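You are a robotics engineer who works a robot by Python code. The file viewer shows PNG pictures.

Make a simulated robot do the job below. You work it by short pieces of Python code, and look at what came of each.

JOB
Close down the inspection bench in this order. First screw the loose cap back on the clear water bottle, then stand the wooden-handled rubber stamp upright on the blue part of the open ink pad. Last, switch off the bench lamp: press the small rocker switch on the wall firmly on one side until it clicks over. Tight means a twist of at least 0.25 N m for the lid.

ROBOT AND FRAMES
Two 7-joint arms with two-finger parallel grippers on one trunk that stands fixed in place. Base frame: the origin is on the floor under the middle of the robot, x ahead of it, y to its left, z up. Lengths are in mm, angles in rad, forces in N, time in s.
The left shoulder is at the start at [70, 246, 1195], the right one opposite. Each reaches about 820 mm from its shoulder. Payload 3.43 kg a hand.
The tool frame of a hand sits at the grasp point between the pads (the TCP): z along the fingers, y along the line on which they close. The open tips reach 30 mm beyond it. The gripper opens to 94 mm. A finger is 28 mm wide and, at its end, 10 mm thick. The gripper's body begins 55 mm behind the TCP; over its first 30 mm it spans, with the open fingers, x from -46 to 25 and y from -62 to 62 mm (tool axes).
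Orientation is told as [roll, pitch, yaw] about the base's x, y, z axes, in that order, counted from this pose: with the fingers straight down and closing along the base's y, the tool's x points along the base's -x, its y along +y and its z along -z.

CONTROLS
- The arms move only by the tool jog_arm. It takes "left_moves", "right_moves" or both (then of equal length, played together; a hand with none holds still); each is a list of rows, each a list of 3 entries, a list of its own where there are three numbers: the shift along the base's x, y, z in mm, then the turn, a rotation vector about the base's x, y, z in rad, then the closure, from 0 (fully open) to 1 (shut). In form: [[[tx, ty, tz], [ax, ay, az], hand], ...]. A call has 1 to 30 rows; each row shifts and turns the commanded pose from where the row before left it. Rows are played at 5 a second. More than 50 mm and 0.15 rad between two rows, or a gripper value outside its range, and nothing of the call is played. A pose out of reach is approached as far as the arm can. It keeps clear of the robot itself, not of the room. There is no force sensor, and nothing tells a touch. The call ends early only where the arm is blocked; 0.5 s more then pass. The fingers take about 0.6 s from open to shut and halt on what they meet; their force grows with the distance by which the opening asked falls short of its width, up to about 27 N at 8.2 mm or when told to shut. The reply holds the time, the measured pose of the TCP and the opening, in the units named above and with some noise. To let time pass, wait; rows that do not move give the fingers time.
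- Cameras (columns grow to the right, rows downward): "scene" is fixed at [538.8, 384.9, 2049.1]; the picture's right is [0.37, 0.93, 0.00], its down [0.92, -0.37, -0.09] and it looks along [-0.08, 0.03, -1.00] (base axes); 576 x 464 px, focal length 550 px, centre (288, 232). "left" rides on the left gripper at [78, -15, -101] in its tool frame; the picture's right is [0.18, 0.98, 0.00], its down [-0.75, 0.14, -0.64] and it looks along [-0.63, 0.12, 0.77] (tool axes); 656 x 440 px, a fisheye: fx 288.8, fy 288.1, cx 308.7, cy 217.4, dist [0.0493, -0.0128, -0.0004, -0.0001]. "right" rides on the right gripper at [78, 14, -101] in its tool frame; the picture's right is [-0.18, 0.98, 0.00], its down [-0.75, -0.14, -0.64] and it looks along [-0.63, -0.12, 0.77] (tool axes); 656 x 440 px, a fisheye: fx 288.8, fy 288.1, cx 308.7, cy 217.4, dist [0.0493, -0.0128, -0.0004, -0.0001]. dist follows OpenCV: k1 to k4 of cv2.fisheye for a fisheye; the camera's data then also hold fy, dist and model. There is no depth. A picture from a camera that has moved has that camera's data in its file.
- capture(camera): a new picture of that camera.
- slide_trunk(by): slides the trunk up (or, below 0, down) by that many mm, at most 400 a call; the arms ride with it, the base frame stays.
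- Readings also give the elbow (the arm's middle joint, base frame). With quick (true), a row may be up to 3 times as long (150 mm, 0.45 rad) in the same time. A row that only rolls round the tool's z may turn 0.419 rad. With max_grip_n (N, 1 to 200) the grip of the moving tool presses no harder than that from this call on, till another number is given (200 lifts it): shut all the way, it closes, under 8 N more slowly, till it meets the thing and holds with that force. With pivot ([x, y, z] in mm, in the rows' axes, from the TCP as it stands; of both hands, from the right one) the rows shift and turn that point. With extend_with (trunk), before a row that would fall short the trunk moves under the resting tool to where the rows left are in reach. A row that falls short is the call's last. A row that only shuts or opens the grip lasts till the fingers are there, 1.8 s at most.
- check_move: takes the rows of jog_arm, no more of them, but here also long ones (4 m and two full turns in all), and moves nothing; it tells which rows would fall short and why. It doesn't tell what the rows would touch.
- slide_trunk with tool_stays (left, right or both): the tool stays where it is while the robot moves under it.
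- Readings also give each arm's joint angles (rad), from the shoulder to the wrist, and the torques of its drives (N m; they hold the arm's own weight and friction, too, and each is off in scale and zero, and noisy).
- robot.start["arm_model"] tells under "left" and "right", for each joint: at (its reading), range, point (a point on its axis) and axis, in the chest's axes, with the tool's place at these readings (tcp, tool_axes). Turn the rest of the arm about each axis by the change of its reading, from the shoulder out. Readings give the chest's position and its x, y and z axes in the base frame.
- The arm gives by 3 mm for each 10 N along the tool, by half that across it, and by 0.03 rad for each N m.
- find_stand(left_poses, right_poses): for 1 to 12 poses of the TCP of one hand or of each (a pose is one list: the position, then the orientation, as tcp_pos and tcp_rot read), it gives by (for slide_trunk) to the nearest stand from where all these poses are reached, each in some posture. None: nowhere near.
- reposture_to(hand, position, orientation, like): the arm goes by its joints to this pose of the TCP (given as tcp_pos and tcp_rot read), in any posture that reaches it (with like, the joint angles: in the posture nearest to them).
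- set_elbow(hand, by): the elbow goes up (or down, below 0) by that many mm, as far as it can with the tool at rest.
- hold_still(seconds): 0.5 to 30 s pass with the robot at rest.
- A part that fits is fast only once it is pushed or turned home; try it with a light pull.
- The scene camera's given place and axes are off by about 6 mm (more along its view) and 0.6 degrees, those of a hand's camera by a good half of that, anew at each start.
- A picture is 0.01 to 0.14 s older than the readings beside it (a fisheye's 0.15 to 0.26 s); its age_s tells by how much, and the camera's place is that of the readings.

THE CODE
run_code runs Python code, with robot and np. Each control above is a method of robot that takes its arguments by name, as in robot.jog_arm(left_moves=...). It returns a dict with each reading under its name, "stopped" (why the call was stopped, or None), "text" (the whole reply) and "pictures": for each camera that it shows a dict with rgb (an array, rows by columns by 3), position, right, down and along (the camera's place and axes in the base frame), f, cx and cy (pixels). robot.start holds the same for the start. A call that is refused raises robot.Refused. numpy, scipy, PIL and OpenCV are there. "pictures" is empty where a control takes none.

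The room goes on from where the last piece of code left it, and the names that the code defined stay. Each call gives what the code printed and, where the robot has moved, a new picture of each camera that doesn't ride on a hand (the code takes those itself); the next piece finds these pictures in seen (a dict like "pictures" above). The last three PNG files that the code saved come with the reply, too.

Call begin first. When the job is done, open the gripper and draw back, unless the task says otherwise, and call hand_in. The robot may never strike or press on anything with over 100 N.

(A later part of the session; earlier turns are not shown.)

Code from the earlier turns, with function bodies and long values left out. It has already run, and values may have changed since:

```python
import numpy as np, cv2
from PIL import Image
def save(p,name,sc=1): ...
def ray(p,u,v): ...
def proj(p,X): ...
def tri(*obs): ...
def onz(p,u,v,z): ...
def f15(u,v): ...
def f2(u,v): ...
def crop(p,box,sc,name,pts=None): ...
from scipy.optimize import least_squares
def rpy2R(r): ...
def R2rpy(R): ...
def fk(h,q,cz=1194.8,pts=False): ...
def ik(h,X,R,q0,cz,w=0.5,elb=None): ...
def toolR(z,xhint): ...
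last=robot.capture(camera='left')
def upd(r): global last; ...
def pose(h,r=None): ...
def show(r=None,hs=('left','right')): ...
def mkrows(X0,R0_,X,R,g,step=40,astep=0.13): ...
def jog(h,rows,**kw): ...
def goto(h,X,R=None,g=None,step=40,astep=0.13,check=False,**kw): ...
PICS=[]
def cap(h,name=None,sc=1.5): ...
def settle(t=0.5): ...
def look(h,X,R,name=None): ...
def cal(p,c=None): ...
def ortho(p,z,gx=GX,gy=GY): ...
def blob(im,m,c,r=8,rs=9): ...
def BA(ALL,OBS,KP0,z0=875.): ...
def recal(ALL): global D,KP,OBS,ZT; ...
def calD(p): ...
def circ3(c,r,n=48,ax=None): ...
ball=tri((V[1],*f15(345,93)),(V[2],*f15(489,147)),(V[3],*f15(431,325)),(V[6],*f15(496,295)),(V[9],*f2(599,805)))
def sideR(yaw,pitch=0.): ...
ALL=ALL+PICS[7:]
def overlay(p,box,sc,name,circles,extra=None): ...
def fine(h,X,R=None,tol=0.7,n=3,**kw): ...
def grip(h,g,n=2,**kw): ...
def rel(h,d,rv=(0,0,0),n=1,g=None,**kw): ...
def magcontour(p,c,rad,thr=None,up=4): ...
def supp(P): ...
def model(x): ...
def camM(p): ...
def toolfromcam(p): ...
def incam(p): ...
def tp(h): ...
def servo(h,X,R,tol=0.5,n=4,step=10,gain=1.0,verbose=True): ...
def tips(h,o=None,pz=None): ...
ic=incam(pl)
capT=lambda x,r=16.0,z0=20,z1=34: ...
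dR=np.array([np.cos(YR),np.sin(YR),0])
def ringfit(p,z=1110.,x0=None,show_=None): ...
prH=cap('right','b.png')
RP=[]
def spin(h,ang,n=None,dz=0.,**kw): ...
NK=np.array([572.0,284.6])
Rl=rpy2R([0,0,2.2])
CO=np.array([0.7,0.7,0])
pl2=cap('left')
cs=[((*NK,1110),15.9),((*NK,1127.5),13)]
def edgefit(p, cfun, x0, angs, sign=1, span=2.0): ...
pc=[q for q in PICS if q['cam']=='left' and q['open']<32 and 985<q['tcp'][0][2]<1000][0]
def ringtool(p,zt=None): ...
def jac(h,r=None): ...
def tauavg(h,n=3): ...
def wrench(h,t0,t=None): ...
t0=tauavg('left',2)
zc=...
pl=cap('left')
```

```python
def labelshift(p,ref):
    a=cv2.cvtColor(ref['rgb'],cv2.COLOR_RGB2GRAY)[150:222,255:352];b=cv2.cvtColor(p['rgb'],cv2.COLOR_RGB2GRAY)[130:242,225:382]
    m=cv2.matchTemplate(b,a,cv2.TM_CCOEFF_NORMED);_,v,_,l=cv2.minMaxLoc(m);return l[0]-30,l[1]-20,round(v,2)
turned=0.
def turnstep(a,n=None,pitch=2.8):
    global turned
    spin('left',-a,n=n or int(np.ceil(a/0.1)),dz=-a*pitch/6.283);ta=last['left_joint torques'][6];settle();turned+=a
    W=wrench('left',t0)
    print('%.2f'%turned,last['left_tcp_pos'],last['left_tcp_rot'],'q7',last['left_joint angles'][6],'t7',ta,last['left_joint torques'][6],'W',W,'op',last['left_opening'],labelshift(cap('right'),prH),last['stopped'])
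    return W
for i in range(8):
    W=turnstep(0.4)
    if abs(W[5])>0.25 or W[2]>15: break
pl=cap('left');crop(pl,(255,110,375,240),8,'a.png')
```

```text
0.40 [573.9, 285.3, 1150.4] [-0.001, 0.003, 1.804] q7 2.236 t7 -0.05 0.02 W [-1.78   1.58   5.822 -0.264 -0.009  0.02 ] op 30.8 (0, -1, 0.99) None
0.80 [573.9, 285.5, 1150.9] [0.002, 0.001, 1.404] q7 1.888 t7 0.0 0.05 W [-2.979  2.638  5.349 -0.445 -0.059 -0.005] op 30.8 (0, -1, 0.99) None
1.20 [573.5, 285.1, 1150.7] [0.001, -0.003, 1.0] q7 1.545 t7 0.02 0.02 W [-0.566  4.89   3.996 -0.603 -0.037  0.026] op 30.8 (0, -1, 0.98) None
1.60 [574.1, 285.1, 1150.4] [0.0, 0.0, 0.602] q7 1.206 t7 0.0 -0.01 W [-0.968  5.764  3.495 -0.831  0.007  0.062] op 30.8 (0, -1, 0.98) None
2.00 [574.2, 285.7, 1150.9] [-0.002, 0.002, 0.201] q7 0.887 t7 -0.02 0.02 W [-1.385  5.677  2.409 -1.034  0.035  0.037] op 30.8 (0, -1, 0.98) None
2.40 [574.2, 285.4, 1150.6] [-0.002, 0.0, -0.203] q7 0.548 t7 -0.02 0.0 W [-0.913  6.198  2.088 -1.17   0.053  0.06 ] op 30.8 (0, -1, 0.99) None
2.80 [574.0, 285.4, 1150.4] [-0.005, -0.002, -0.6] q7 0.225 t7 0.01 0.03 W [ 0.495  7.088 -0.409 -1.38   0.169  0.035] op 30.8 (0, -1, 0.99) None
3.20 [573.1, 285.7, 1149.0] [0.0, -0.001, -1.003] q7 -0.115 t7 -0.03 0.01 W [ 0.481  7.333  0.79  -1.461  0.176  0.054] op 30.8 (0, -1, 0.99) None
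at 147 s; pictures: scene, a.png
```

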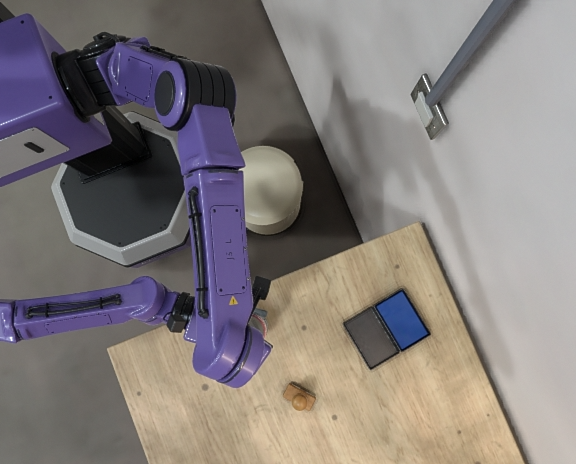

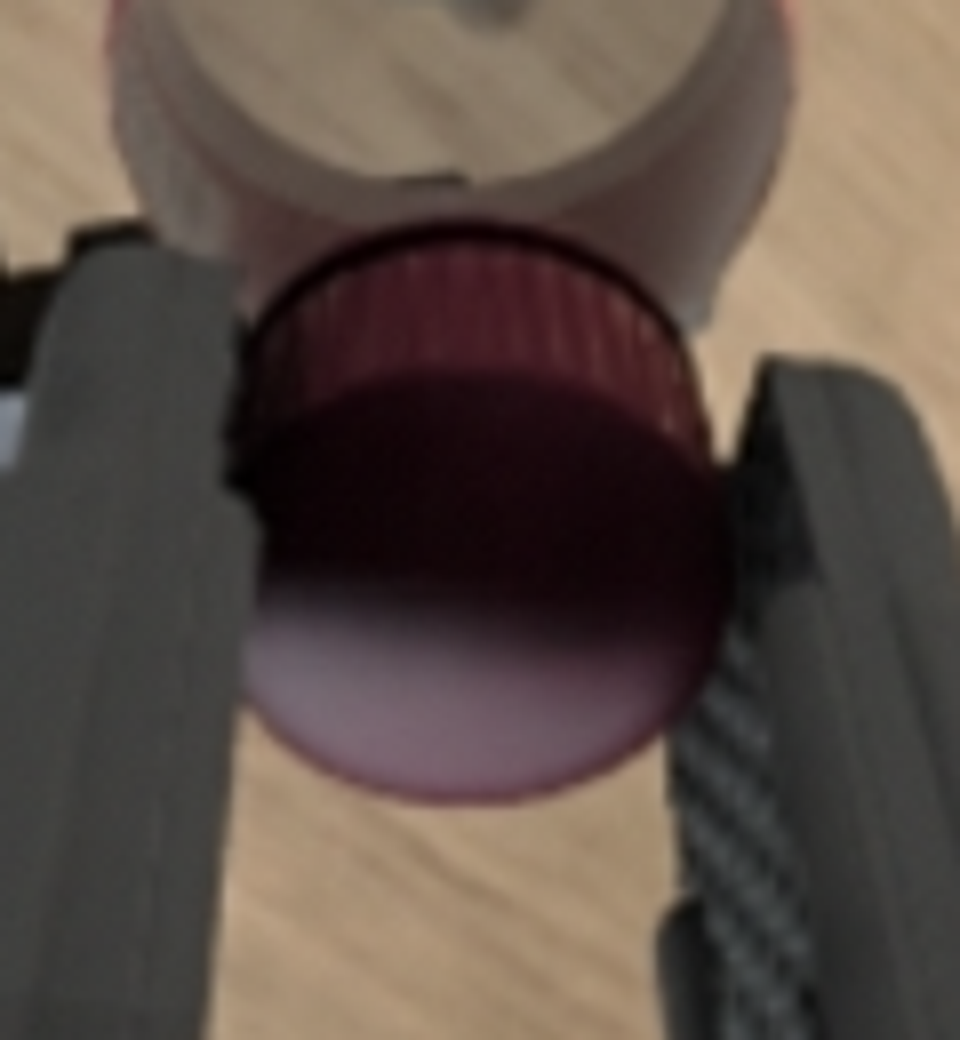

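```python
for i in range(14):
    W=turnstep(0.25)
    if last['left_joint torques'][6]<-0.12 or last['stopped'] or last['left_joint angles'][6]<-2.7: break
pl=cap('left');crop(pl,(255,110,375,240),8,'a.png');show()
```

```text
3.45 [573.4, 285.8, 1148.9] [-0.002, -0.001, -1.251] q7 -0.312 t7 -0.02 0.03 W [ 0.642  7.091 -1.361 -1.615  0.292  0.037] op 30.8 (0, -1, 0.99) None
3.70 [573.3, 286.0, 1148.8] [-0.002, -0.001, -1.495] q7 -0.524 t7 -0.02 0.02 W [ 0.791  7.367 -2.22  -1.735  0.36   0.05 ] op 30.8 (0, -1, 0.99) None
3.95 [573.9, 286.2, 1150.3] [-0.001, -0.003, -1.751] q7 -0.744 t7 -0.02 0.04 W [ 1.084  6.769 -2.781 -1.682  0.424  0.031] op 30.8 (0, -1, 0.99) None
4.20 [573.7, 286.1, 1150.1] [-0.002, -0.004, -1.999] q7 -0.941 t7 -0.01 -0.01 W [ 0.854  6.947 -3.646 -1.776  0.491  0.083] op 30.8 (0, -1, 0.99) None
4.45 [574.2, 285.9, 1150.0] [-0.004, -0.004, -2.241] q7 -1.152 t7 -0.25 -0.2 W [ 0.911  8.477 -3.436 -1.709  0.41   0.28 ] op 30.8 (0, -1, 0.99) None
t 154.7 stopped None chest [-0.3, -0.4, 1130.6]
  left [574.2, 285.9, 1150.0] [-0.004, -0.004, -2.241] open 30.8 q [2.354, 0.613, 0.894, 1.208, -0.255, -2.042, -1.152] tau [13.05, -3.78, 5.3, -4.03, -0.36, -0.17, -0.2] elb [258.8, 393.9, 1292.6]
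  right [570.7, 280.7, 1007.5] [-0.646, 1.562, -2.898] open 64.8 q [1.386, -0.129, 1.421, 1.189, -0.618, 0.559, 1.827] tau [15.84, -2.85, 9.26, 2.96, -0.45, -0.33, -0.2] elb [348.4, -180.6, 1073.0]
at 155 s; pictures: scene, a.png
```

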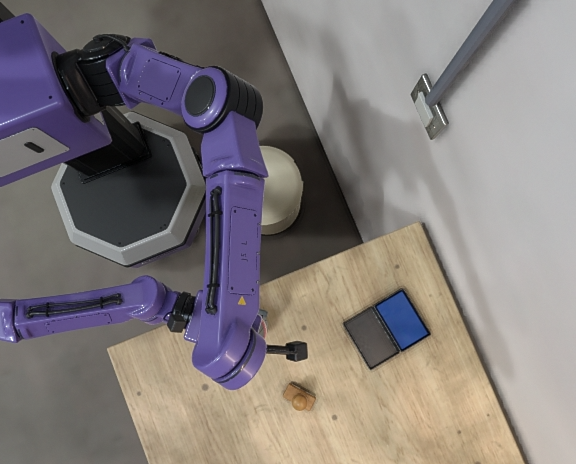

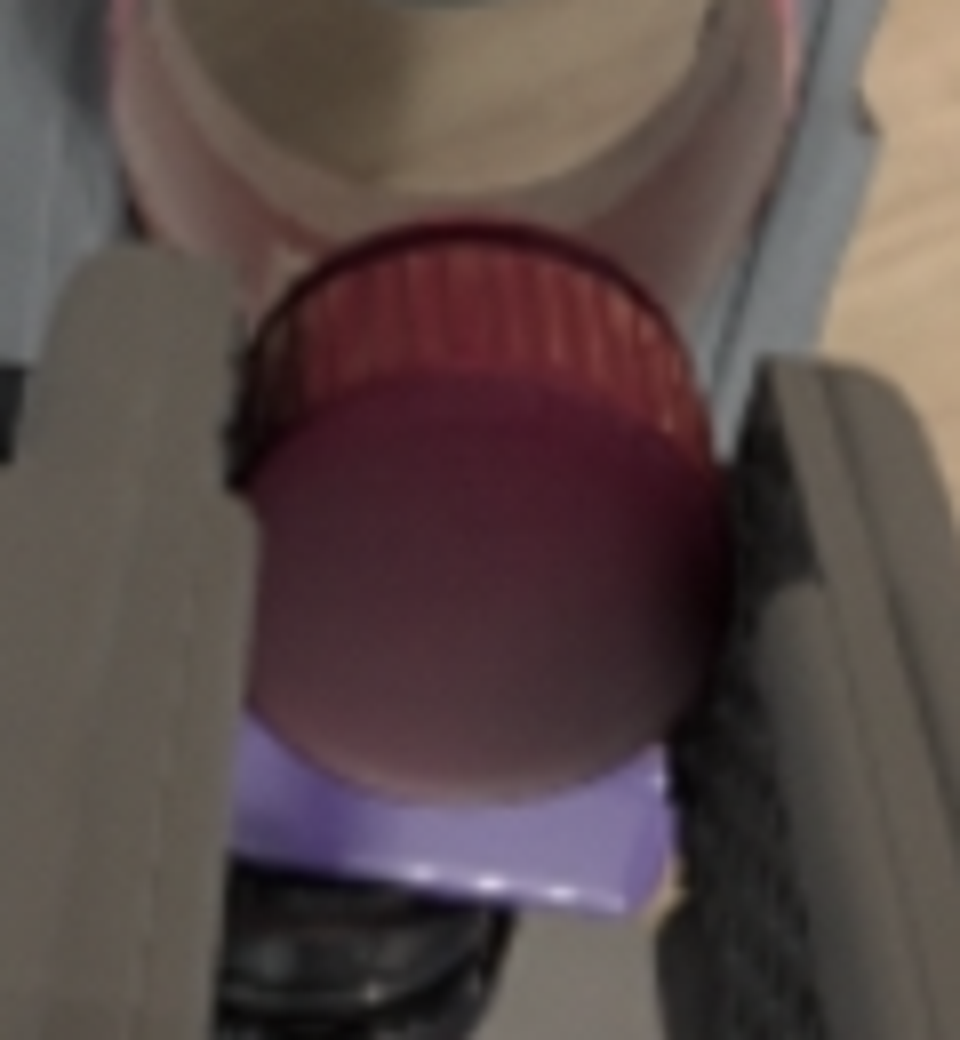

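```python
for i in range(8):
    W=turnstep(0.03,n=1)
    t=tauavg('left',3);print('   avg t7',t[6],'right',last['right_joint torques'])
    if t[6]<-0.35 or last['stopped']: break
pl=cap('left');crop(pl,(255,110,375,240),8,'a.png');show()
```

```text
4.48 [574.0, 286.4, 1150.0] [0.0, -0.005, -2.272] q7 -1.182 t7 -0.29 -0.28 W [ 0.283  8.197 -3.789 -1.726  0.489  0.356] op 30.8 (0, -1, 0.99) None
   avg t7 -0.26333333333333336 right [15.83, -2.97, 9.07, 3.05, -0.41, -0.21, -0.24]
4.51 [573.2, 284.7, 1148.3] [-0.003, -0.001, -2.3] q7 -1.203 t7 -0.28 -0.33 W [-0.134  8.519 -3.4   -1.647  0.548  0.41 ] op 30.8 (0, -1, 0.99) None
   avg t7 -0.26333333333333336 right [16.32, -3.77, 8.95, 3.29, -0.47, -0.46, -0.37]
4.54 [573.1, 285.7, 1148.9] [0.002, -0.001, -2.326] q7 -1.227 t7 -0.34 -0.3 W [ 0.698  8.257 -3.365 -1.672  0.553  0.369] op 30.8 (0, -1, 0.98) None
   avg t7 -0.3033333333333333 right [16.42, -2.34, 9.03, 3.08, -0.39, -0.19, -0.23]
4.57 [574.1, 287.1, 1150.2] [0.0, -0.007, -2.356] q7 -1.255 t7 -0.35 -0.35 W [ 1.018  7.898 -6.024 -1.637  0.547  0.426] op 30.8 (0, -2, 0.98) None
   avg t7 -0.3333333333333333 right [15.69, -2.41, 8.53, 3.05, -0.36, -0.3, -0.29]
4.60 [572.9, 284.6, 1148.2] [-0.001, -0.003, -2.386] q7 -1.279 t7 -0.4 -0.34 W [ 1.768  9.492 -6.304 -1.702  0.556  0.414] op 30.8 (0, -2, 0.98) None
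   avg t7 -0.3433333333333333 right [15.79, -3.05, 8.52, 2.82, -0.32, -0.49, -0.26]
4.63 [572.7, 284.9, 1148.2] [0.001, -0.003, -2.423] q7 -1.312 t7 -0.45 -0.44 W [ 2.766  8.829 -6.511 -1.659  0.605  0.513] op 30.8 (0, -2, 0.97) None
   avg t7 -0.4166666666666667 right [15.63, -2.53, 8.66, 2.42, -0.25, -0.3, -0.19]
t 171.2 stopped None chest [-0.2, -0.3, 1130.6]
  left [572.7, 284.9, 1148.2] [0.001, -0.003, -2.426] open 30.8 q [2.335, 0.63, 0.934, 1.213, -0.276, -2.061, -1.314] tau [15.21, -3.34, 6.23, -3.82, -0.14, -0.25, -0.41] elb [259.3, 398.3, 1288.3]
  right [570.5, 280.7, 1007.5] [-0.609, 1.565, -2.864] open 64.8 q [1.386, -0.129, 1.419, 1.19, -0.62, 0.567, 1.822] tau [15.63, -2.53, 8.66, 2.42, -0.25, -0.3, -0.19] elb [349.7, -178.9, 1073.3]
at 171 s; pictures: scene, a.png
```

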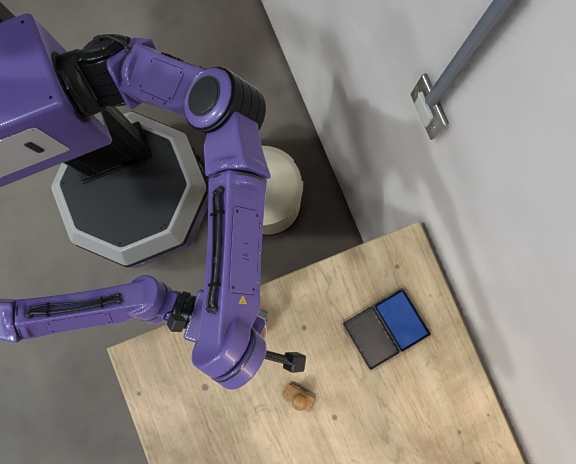

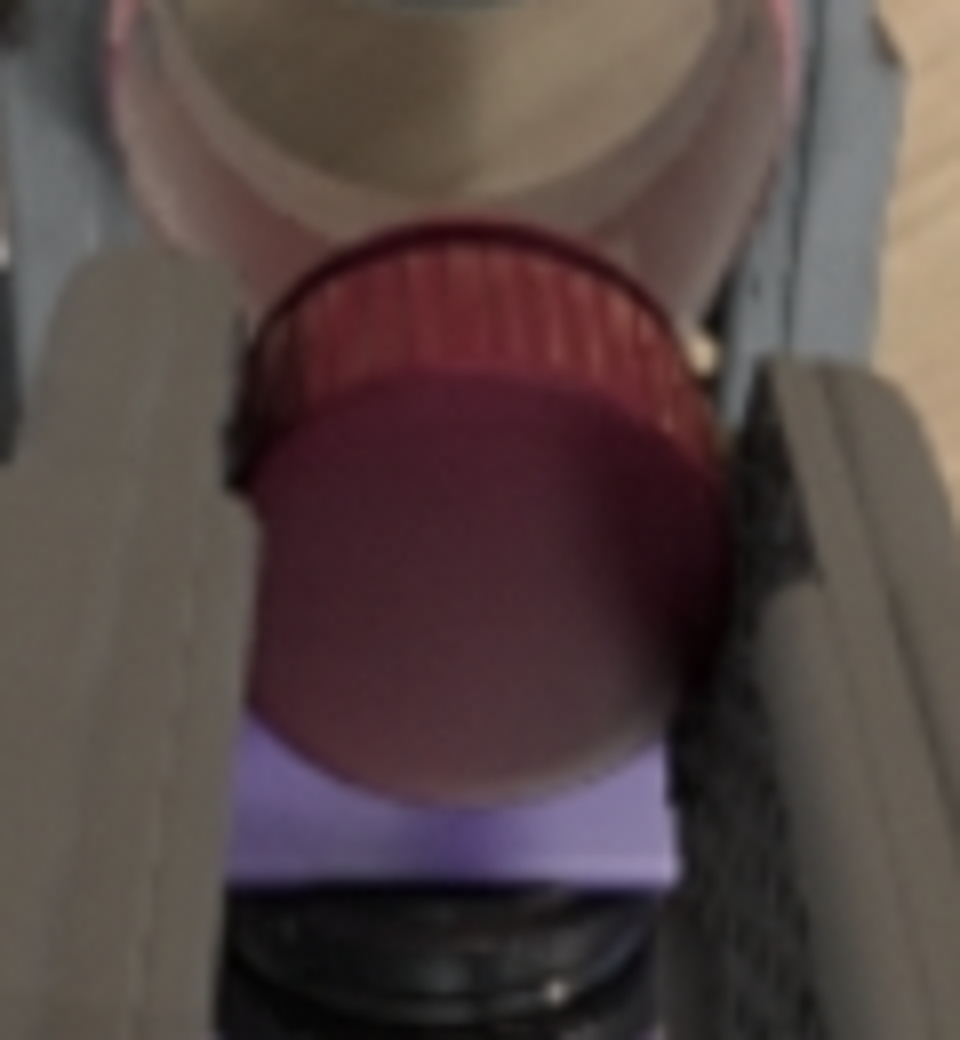

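```python
grip('right',0.25,n=2);grip('right',0.0,n=2);settle();show()
rel('right',-120*dR,n=5);
goto('right',[490,180,1095],sideR(0.9,-0.05),step=25);settle();show()
pr0=cap('right','a.png');crop(pr0,(270,55,350,135),12,'b.png')
```

```text
t 173.5 stopped None chest [-0.0, -0.2, 1130.6]
  left [573.0, 285.1, 1148.2] [-0.002, -0.004, -2.432] open 30.8 q [2.335, 0.63, 0.935, 1.211, -0.276, -2.063, -1.319] tau [14.99, -3.36, 6.23, -3.81, -0.11, -0.01, 0.06] elb [260.8, 399.6, 1289.0]
  right [569.9, 281.0, 1007.1] [-0.015, 1.566, -2.257] open 93.8 q [1.384, -0.124, 1.422, 1.192, -0.627, 0.548, 1.831] tau [16.45, -2.5, 9.41, 2.02, -0.26, 0.19, -0.19] elb [348.8, -183.7, 1071.8]
t 176.8 stopped None chest [-0.0, -0.3, 1130.6]
  left [573.0, 285.0, 1148.2] [-0.002, -0.004, -2.432] open 30.8 q [2.335, 0.63, 0.935, 1.211, -0.276, -2.063, -1.319] tau [15.15, -3.67, 6.21, -3.91, -0.07, -0.03, 0.06] elb [263.3, 398.5, 1286.3]
  right [489.6, 178.4, 1093.0] [-3.136, 1.514, 0.906] open 93.8 q [1.592, 0.29, 1.422, 1.902, -0.496, 0.86, 1.62] tau [14.69, -0.41, 10.59, 1.11, -0.54, -0.07, -0.19] elb [355.8, -301.0, 1132.7]
at 177 s; pictures: scene, a.png, b.png
```

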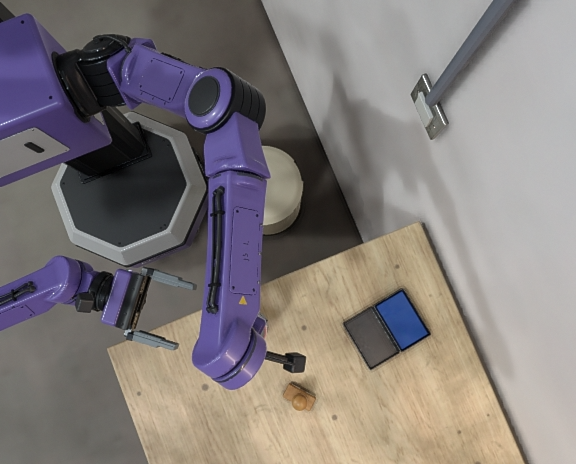

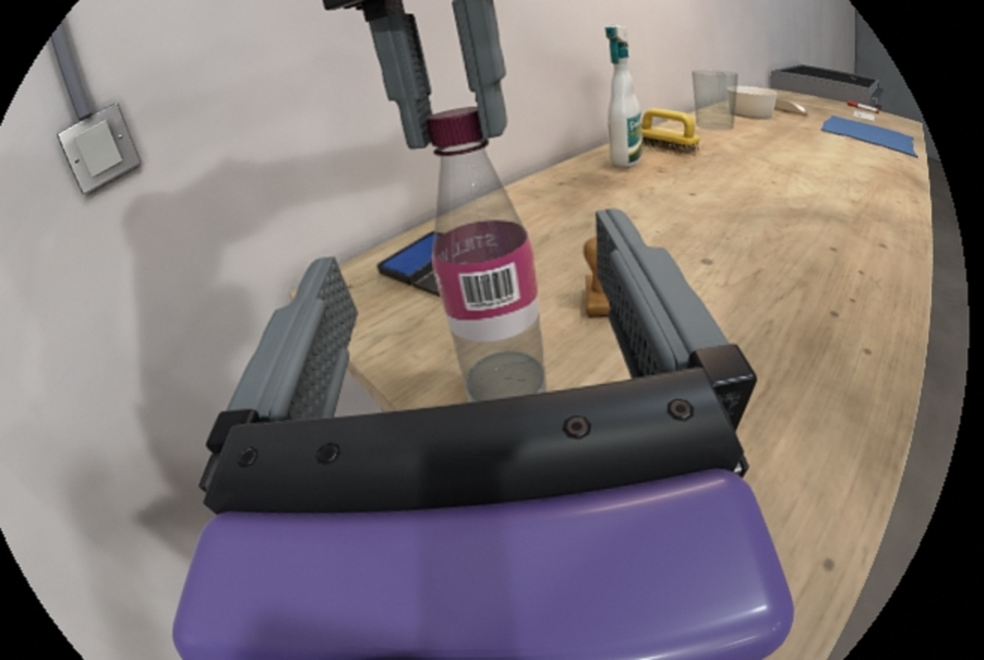

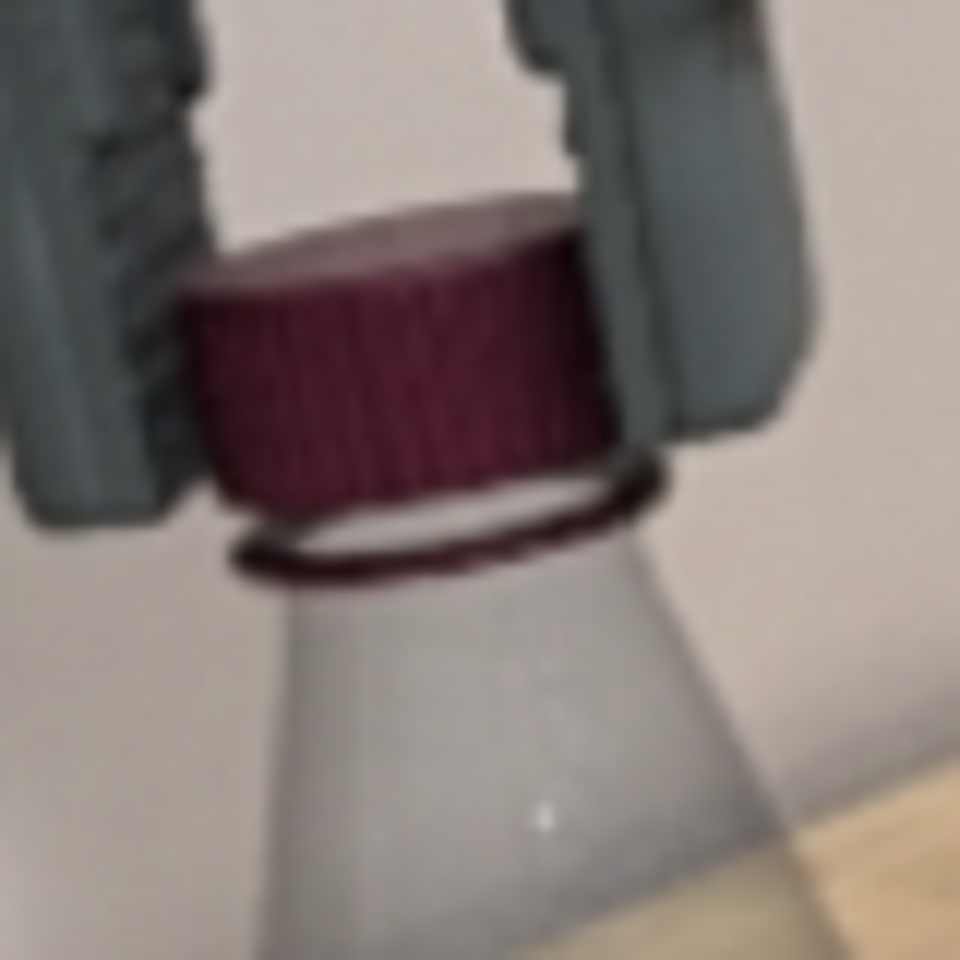

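```python
BALL=ball[0].copy()
PROF=np.array([(898,33),(1040,33),(1052,30),(1110,16),(1130,16)])
def bdist(P,b):
    P=np.atleast_2d(P);r=np.hypot(P[:,0]-b[0],P[:,1]-b[1]);zs=np.linspace(898,1130,30);rs=np.interp(zs,PROF[:,0],PROF[:,1])
    return np.hypot(np.clip(r[:,None]-rs,0,None),P[:,2:3]-zs).min(1)
BOX=np.array([[x,y,z] for x in(-46,-10,25) for y in(-62,-31,0,31,62) for z in(-110,-85,-55)],float)
def clear(q,cz,b,parts=False):
    X,Rr,P,A=fk('left',q,cz,True);t=np.linspace(0,1,12)[:,None]
    c=[(bdist(P[3]+t*(P[5]-P[3]),b)-45).min(),bdist(P[5],b)[0]-62,(bdist(P[5]+t*90*Rr[:,2],b)-48).min(),bdist(X+BOX@Rr.T,b).min(),bdist(X+Rr@[78,-15,-101],b)[0]-28]
    return np.array(c) if parts else min(c)
def tiltR(psi,phi): return toolR([np.sin(phi)*np.cos(psi),np.sin(phi)*np.sin(psi),-np.cos(phi)],[np.cos(psi),np.sin(psi),1e-3+np.sin(phi)])
qL=np.array(last['left_joint angles']);RES=[]
for cz in [1130,1200,1255]:
  for psi in np.arange(-1.2,1.21,0.3):
    for phi in [0.3,0.4,0.5,0.65,0.8,1.0,1.2]:
        Rr=tiltR(psi,phi);X=BALL-15*Rr[:,2];W=X-190*Rr[:,2]
        dd=np.linalg.norm(W-[70,246,cz])
        if dd>618: continue
        q,er=ik('left',X,Rr,np.array([1.9,0.3,0.3,0.6,0.,-1.2,-2.0]),cz,w=0.3)
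        if er<1.5: RES.append((cz,psi,phi,dd,q))
print(len(RES))
for b in [(602.4,337.6),(602,303),(578,313),(567,338),(578,362),(602,372)]:
    o=sorted([(-clear(r[4],r[0],b),i) for i,r in enumerate(RES)])[:3]
    print(b)
    for c,i in o: r=RES[i];print('   %.0f cz %d psi %.1f phi %.2f d %.0f'%(-c,*r[:4]),r[4],clear(r[4],r[0],b,True).round())
```

```text
107
(602.4, 337.6)
   41 cz 1130 psi 1.2 phi 1.20 d 615 [ 1.709 -0.29  -0.353  0.584 -0.515 -1.364 -0.889] [113. 112.  71.  41.  71.]
   39 cz 1130 psi 1.2 phi 1.00 d 614 [ 1.784 -0.233 -0.254  0.596 -0.403 -1.324 -1.042] [103. 101.  66.  39.  68.]
   37 cz 1130 psi 1.2 phi 0.80 d 618 [ 1.808 -0.145 -0.13   0.528 -0.292 -1.362 -1.185] [86. 91. 61. 37. 67.]
(602, 303)
   26 cz 1130 psi 1.2 phi 0.80 d 618 [ 1.808 -0.145 -0.13   0.528 -0.292 -1.362 -1.185] [53. 62. 41. 26. 61.]
   25 cz 1130 psi 1.2 phi 1.20 d 615 [ 1.709 -0.29  -0.353  0.584 -0.515 -1.364 -0.889] [79. 80. 47. 25. 51.]
   25 cz 1130 psi 1.2 phi 1.00 d 614 [ 1.784 -0.233 -0.254  0.596 -0.403 -1.324 -1.042] [70. 70. 44. 25. 54.]
(578, 313)
   51 cz 1130 psi 1.2 phi 0.80 d 618 [ 1.808 -0.145 -0.13   0.528 -0.292 -1.362 -1.185] [61. 84. 67. 51. 85.]
   51 cz 1130 psi 1.2 phi 1.20 d 615 [ 1.709 -0.29  -0.353  0.584 -0.515 -1.364 -0.889] [87. 99. 72. 51. 76.]
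   51 cz 1130 psi 1.2 phi 1.00 d 614 [ 1.784 -0.233 -0.254  0.596 -0.403 -1.324 -1.042] [79. 90. 69. 51. 79.]
(567, 338)
   71 cz 1130 psi 1.2 phi 1.20 d 615 [ 1.709 -0.29  -0.353  0.584 -0.515 -1.364 -0.889] [111. 126.  96.  71.  98.]
   71 cz 1130 psi 1.2 phi 0.80 d 618 [ 1.808 -0.145 -0.13   0.528 -0.292 -1.362 -1.185] [ 85. 110.  89.  71. 100.]
   70 cz 1130 psi 1.2 phi 1.00 d 614 [ 1.784 -0.233 -0.254  0.596 -0.403 -1.324 -1.042] [103. 117.  93.  70.  98.]
(578, 362)
   76 cz 1130 psi 1.2 phi 1.20 d 615 [ 1.709 -0.29  -0.353  0.584 -0.515 -1.364 -0.889] [136. 143. 106.  76. 105.]
   72 cz 1130 psi 1.2 phi 1.00 d 614 [ 1.784 -0.233 -0.254  0.596 -0.403 -1.324 -1.042] [127. 133. 101.  72. 100.]
   70 cz 1130 psi 1.2 phi 0.80 d 618 [ 1.808 -0.145 -0.13   0.528 -0.292 -1.362 -1.185] [109. 123.  95.  70.  98.]
(602, 372)
   67 cz 1130 psi 1.2 phi 1.20 d 615 [ 1.709 -0.29  -0.353  0.584 -0.515 -1.364 -0.889] [147. 145.  99.  67.  96.]
   62 cz 1130 psi 1.2 phi 1.00 d 614 [ 1.784 -0.233 -0.254  0.596 -0.403 -1.324 -1.042] [137. 133.  94.  62.  89.]
   56 cz 1130 psi 1.2 phi 0.80 d 618 [ 1.808 -0.145 -0.13   0.528 -0.292 -1.362 -1.185] [120. 122.  86.  56.  83.]
at 177 s; pictures: none, as the robot has not moved
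```

```python
rel('left',[0,0,7],n=4);settle();show(hs=['left']);pr1=cap('right')
Image.fromarray(np.hstack([pr0['rgb'][40:270,260:380],pr1['rgb'][40:270,260:380]])).resize((960,920),Image.BICUBIC).save('a.png')
```

```text
t 178.6 stopped None chest [-0.8, 0.2, 1129.2]
  left [573.6, 286.8, 1154.5] [-0.002, -0.002, -2.432] open 30.8 q [2.323, 0.63, 0.965, 1.194, -0.274, -2.096, -1.3] tau [15.6, -3.17, 6.75, -3.7, -0.09, -0.04, 0.09] elb [264.2, 395.8, 1288.0]
at 179 s; pictures: scene, a.png
```

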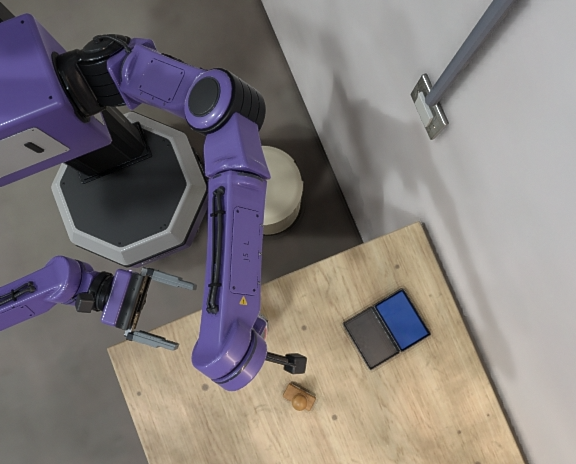

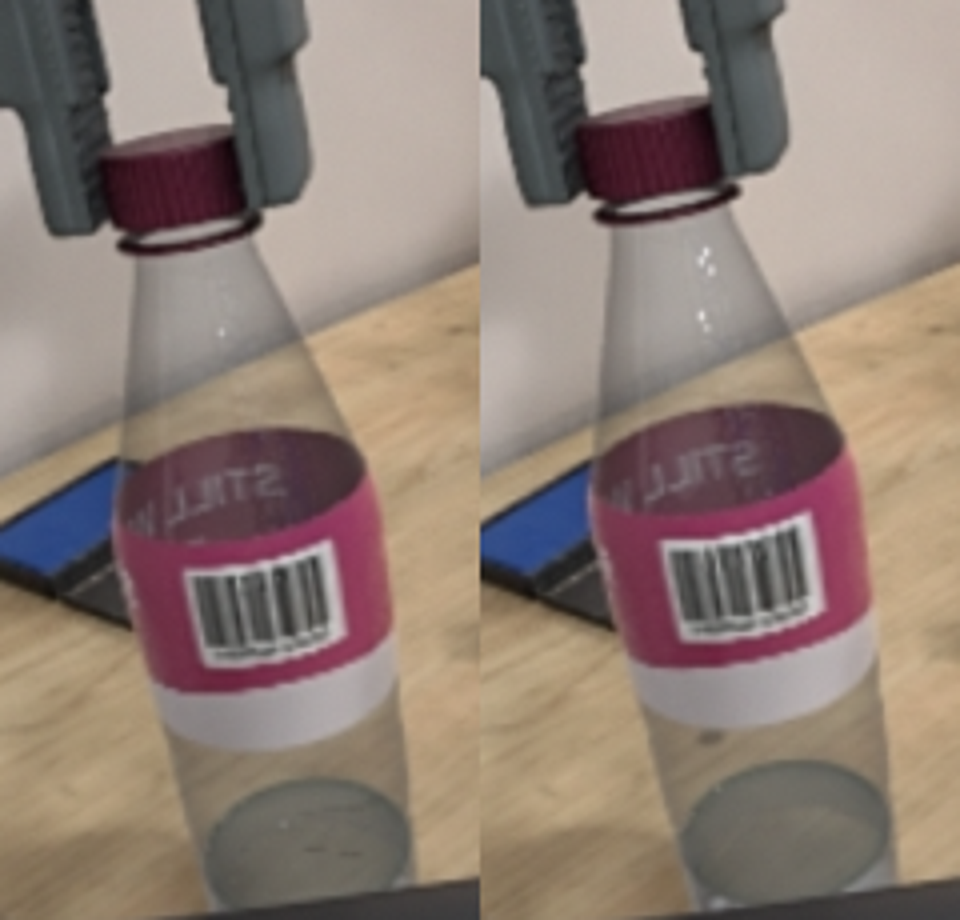

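```python
rel('left',[0,0,6],n=2)
X,Rl=pose('left');BF=np.array([596.,343.])
print(goto('left',[BF[0],BF[1],1160],Rl,check=True))
goto('left',[BF[0],BF[1],1160],[0,0,R2rpy(Rl)[2]],step=7);settle()
goto('left',[BF[0],BF[1],1153],[0,0,R2rpy(Rl)[2]],step=3);t0=tauavg('left',2);zc=pose('left')[0][2];show(hs=['left'])
for i in range(6):
    rel('left',[0,0,-1.5],n=2);settle();zc-=1.5
    W=wrench('left',t0);print('cmd',round(zc,1),last['left_tcp_pos'],last['left_tcp_rot'],W)
    if W[2]>3.5 and zc<1149.5: break
cap('right','a.png')
```

```text
every row is in reach
t 184.4 stopped None chest [-0.8, 0.1, 1129.2]
  left [596.3, 341.7, 1153.2] [0.002, 0.006, -2.431] open 30.8 q [2.267, 0.63, 0.949, 1.009, -0.291, -2.138, -1.445] tau [16.76, -4.32, 5.94, -3.69, -0.08, -0.01, 0.05] elb [270.5, 398.8, 1274.4]
cmd 1151.7 [596.7, 343.4, 1153.3] [0.002, -0.001, -2.43] [ 0.509 -0.004  0.389  0.043  0.082 -0.031]
cmd 1150.2 [597.3, 343.2, 1150.1] [0.002, -0.001, -2.43] [ 0.056 -0.102  0.507  0.054  0.042 -0.01 ]
cmd 1148.7 [597.2, 344.3, 1149.0] [0.002, -0.001, -2.43] [ 0.34  -0.251  0.649  0.059  0.006 -0.04 ]
cmd 1147.2 [595.3, 342.1, 1147.8] [0.004, 0.004, -2.431] [ 0.203 -0.077  4.956  0.056 -0.014  0.021]
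at 189 s; pictures: scene, a.png
```

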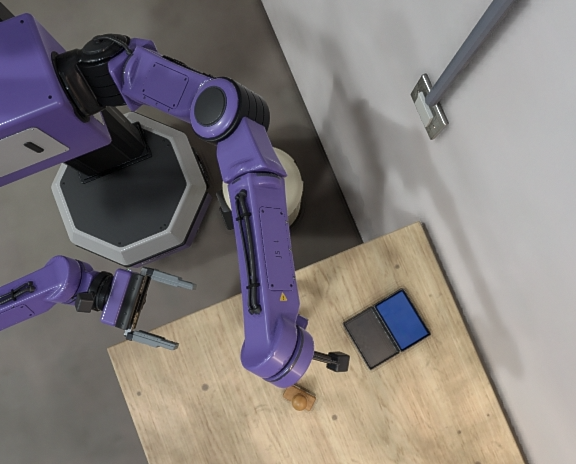

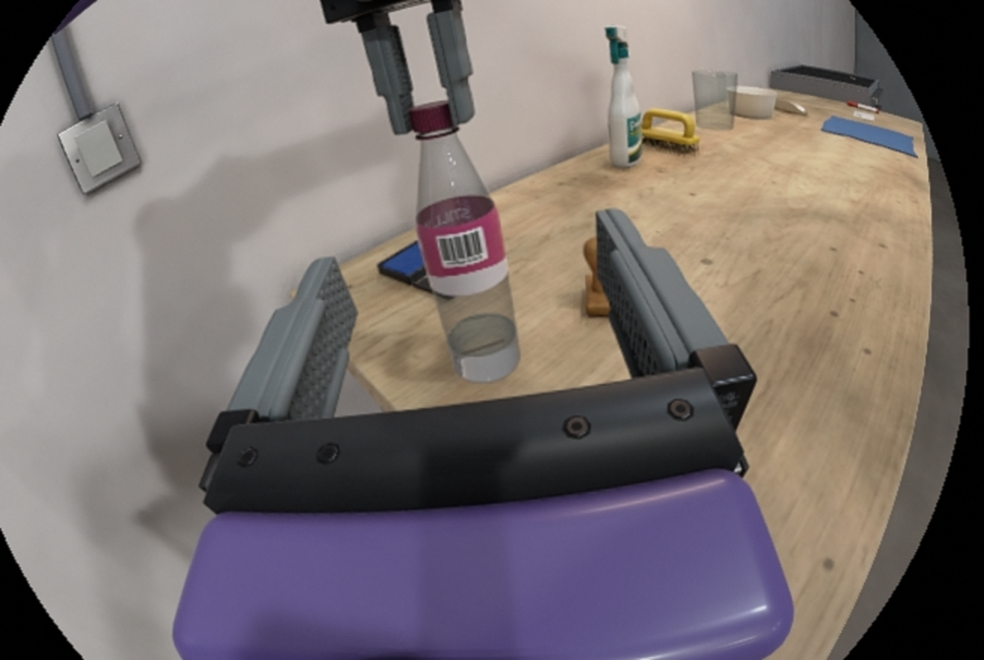

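```python
rel('left',[0,0,0.5])
for g in [0.68,0.6,0.4]: grip('left',g,n=1)
settle();rel('left',[0,0,60],n=4);settle(1.0);show(hs=['left'])
pr=cap('right','a.png');pl=cap('left','b.png')
crop(pr,(255,55,335,135),12,'c.png')
```

```text
t 194.6 stopped None chest [-0.4, -0.1, 1129.8]
  left [594.8, 342.5, 1206.7] [0.0, 0.001, -2.43] open 56.3 q [2.304, 0.522, 0.918, 0.81, -0.106, -2.328, -1.41] tau [16.16, -3.54, 4.64, -3.48, -0.02, 0.02, 0.05] elb [274.5, 370.0, 1290.6]
at 195 s; pictures: scene, a.png, b.png, c.png
```

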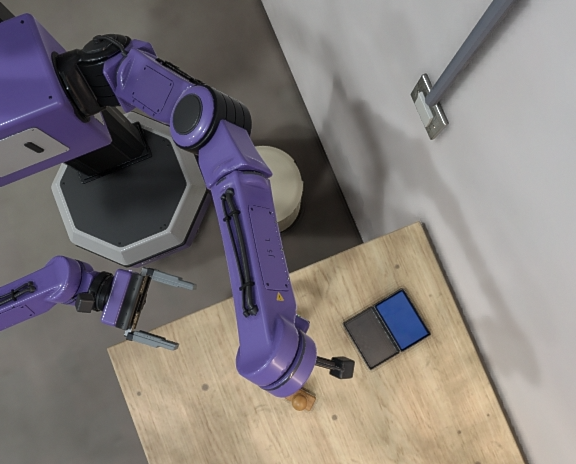

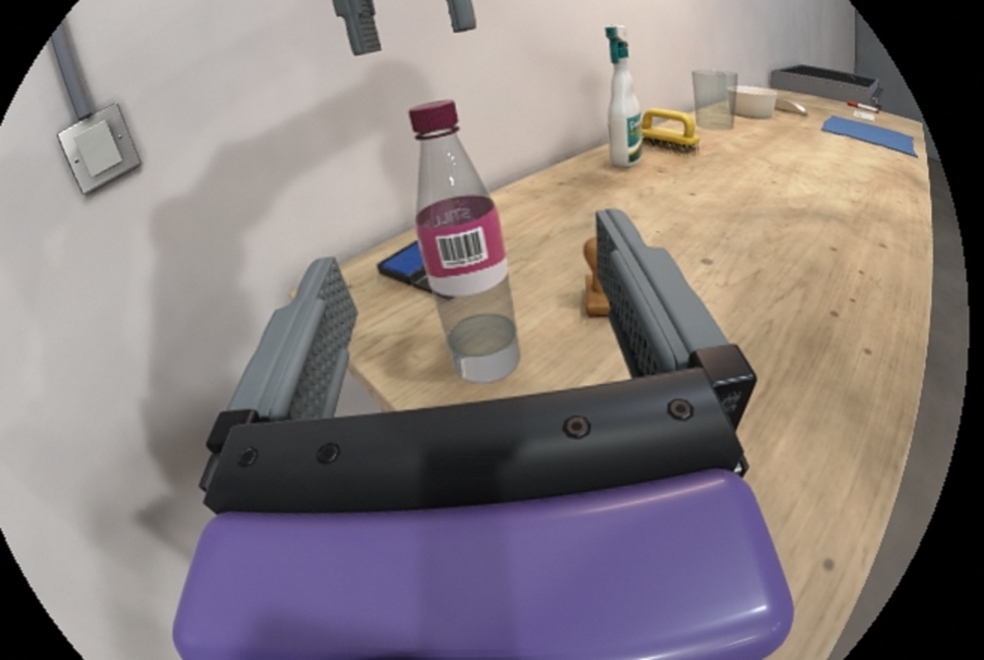

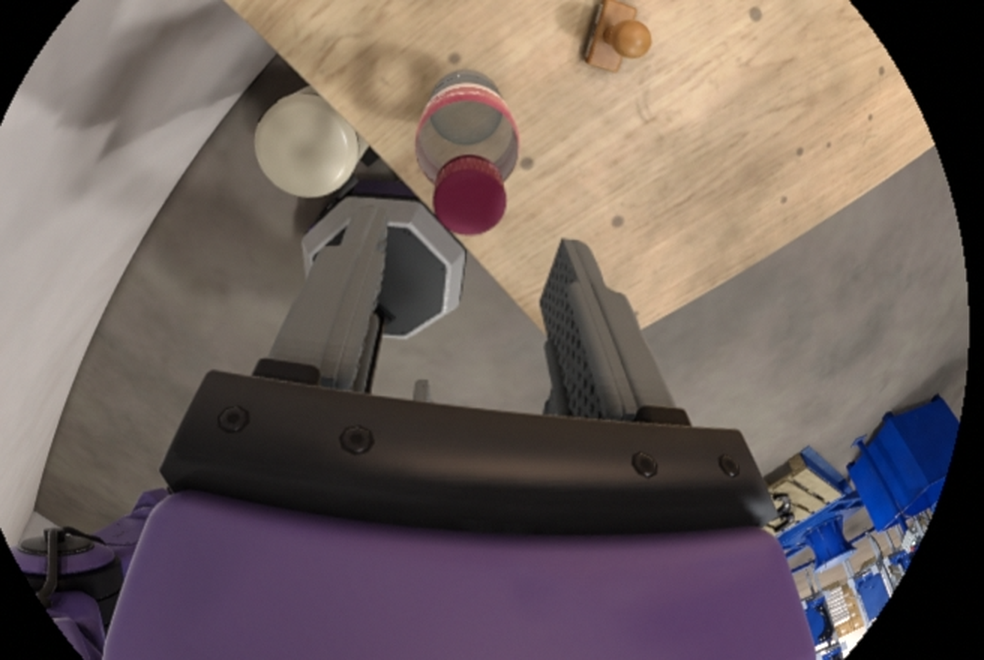

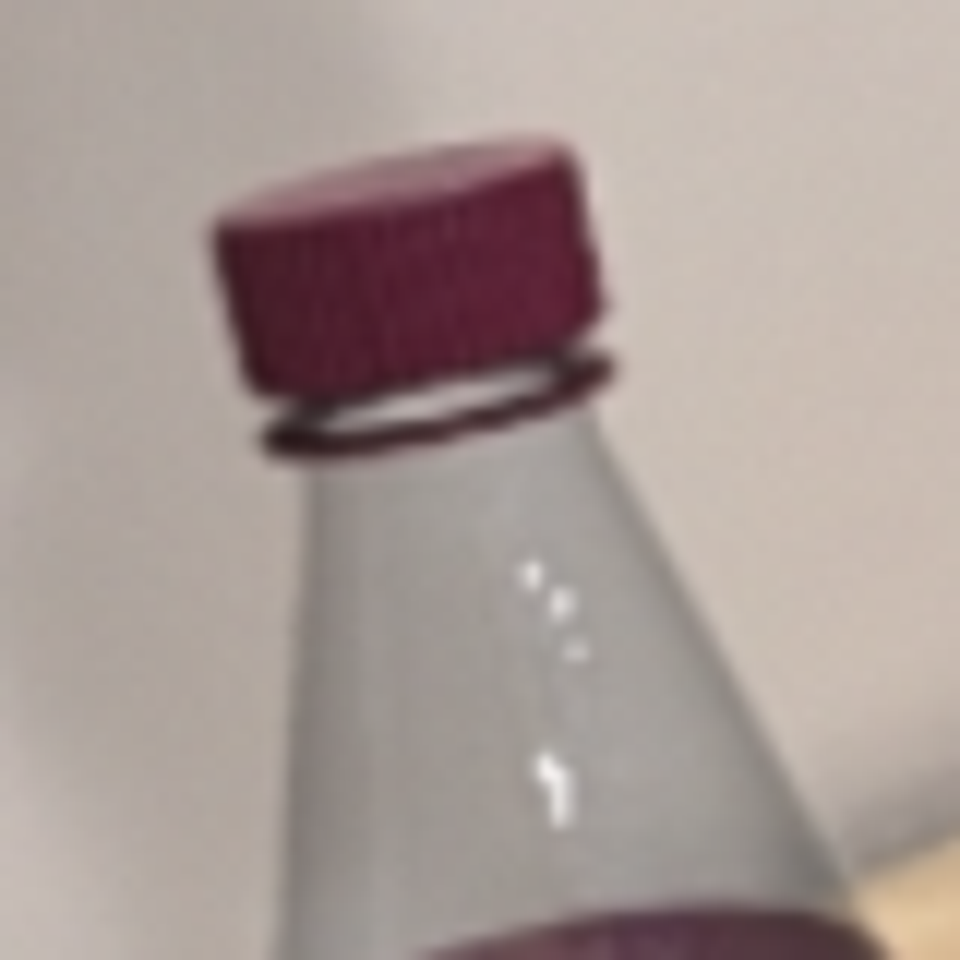

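```python
goto('right',[450,-20,1020],sideR(0.75,0.0));settle();show(hs=['right'])
V=[calD(p) for p in ALL]
obsB=[(V[1],*f15(345,93)),(V[2],*f15(489,147)),(V[3],*f15(431,325)),(V[6],*f15(496,295)),(V[9],*f2(599,805)),(cal(pl),*f15(631,39)),(cal(prH),*f15(644,213)),(V[12],*f15(399,181))]
print(tri(*obsB));BALL=tri(*obsB)[0]
gx=np.arange(690,790,.2);gy=np.arange(270,370,.2)
ims=[ortho(v,916.,gx,gy)[0] for v in (V[1],V[2],V[6],cal(pl))]
Image.fromarray(np.vstack([np.hstack(ims[:2]),np.hstack(ims[2:])])).save('a.png')
gx=np.arange(600,750,.25);gy=np.arange(450,630,.25)
ims=[ortho(v,904.,gx,gy)[0] for v in (V[0],V[1],V[6],V[9])]
Image.fromarray(np.vstack([np.hstack(ims[:2]),np.hstack(ims[2:])])).save('b.png')
crop(prH,(385,110,475,220),9,'c.png',proj(cal(prH),np.array([BALL+[0,0,z] for z in (-60,-50,-40,-30,-20,-15,0,15)])))
```

```text
t 196.9 stopped None chest [-0.5, -0.2, 1129.8]
  right [451.7, -19.7, 1021.4] [0.234, 1.569, -2.15] open 93.8 q [1.478, 0.977, 1.262, 2.409, -0.787, 0.864, 1.66] tau [11.15, 0.18, 8.43, 3.69, -0.5, 0.0, -0.18] elb [255.5, -472.1, 1104.2]
(array([737.442, 319.735, 957.087]), array([0.195, 0.287, 0.461, 0.687, 0.728, 0.612, 1.077, 2.174]))
at 197 s; pictures: scene, a.png, b.png, c.png
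```

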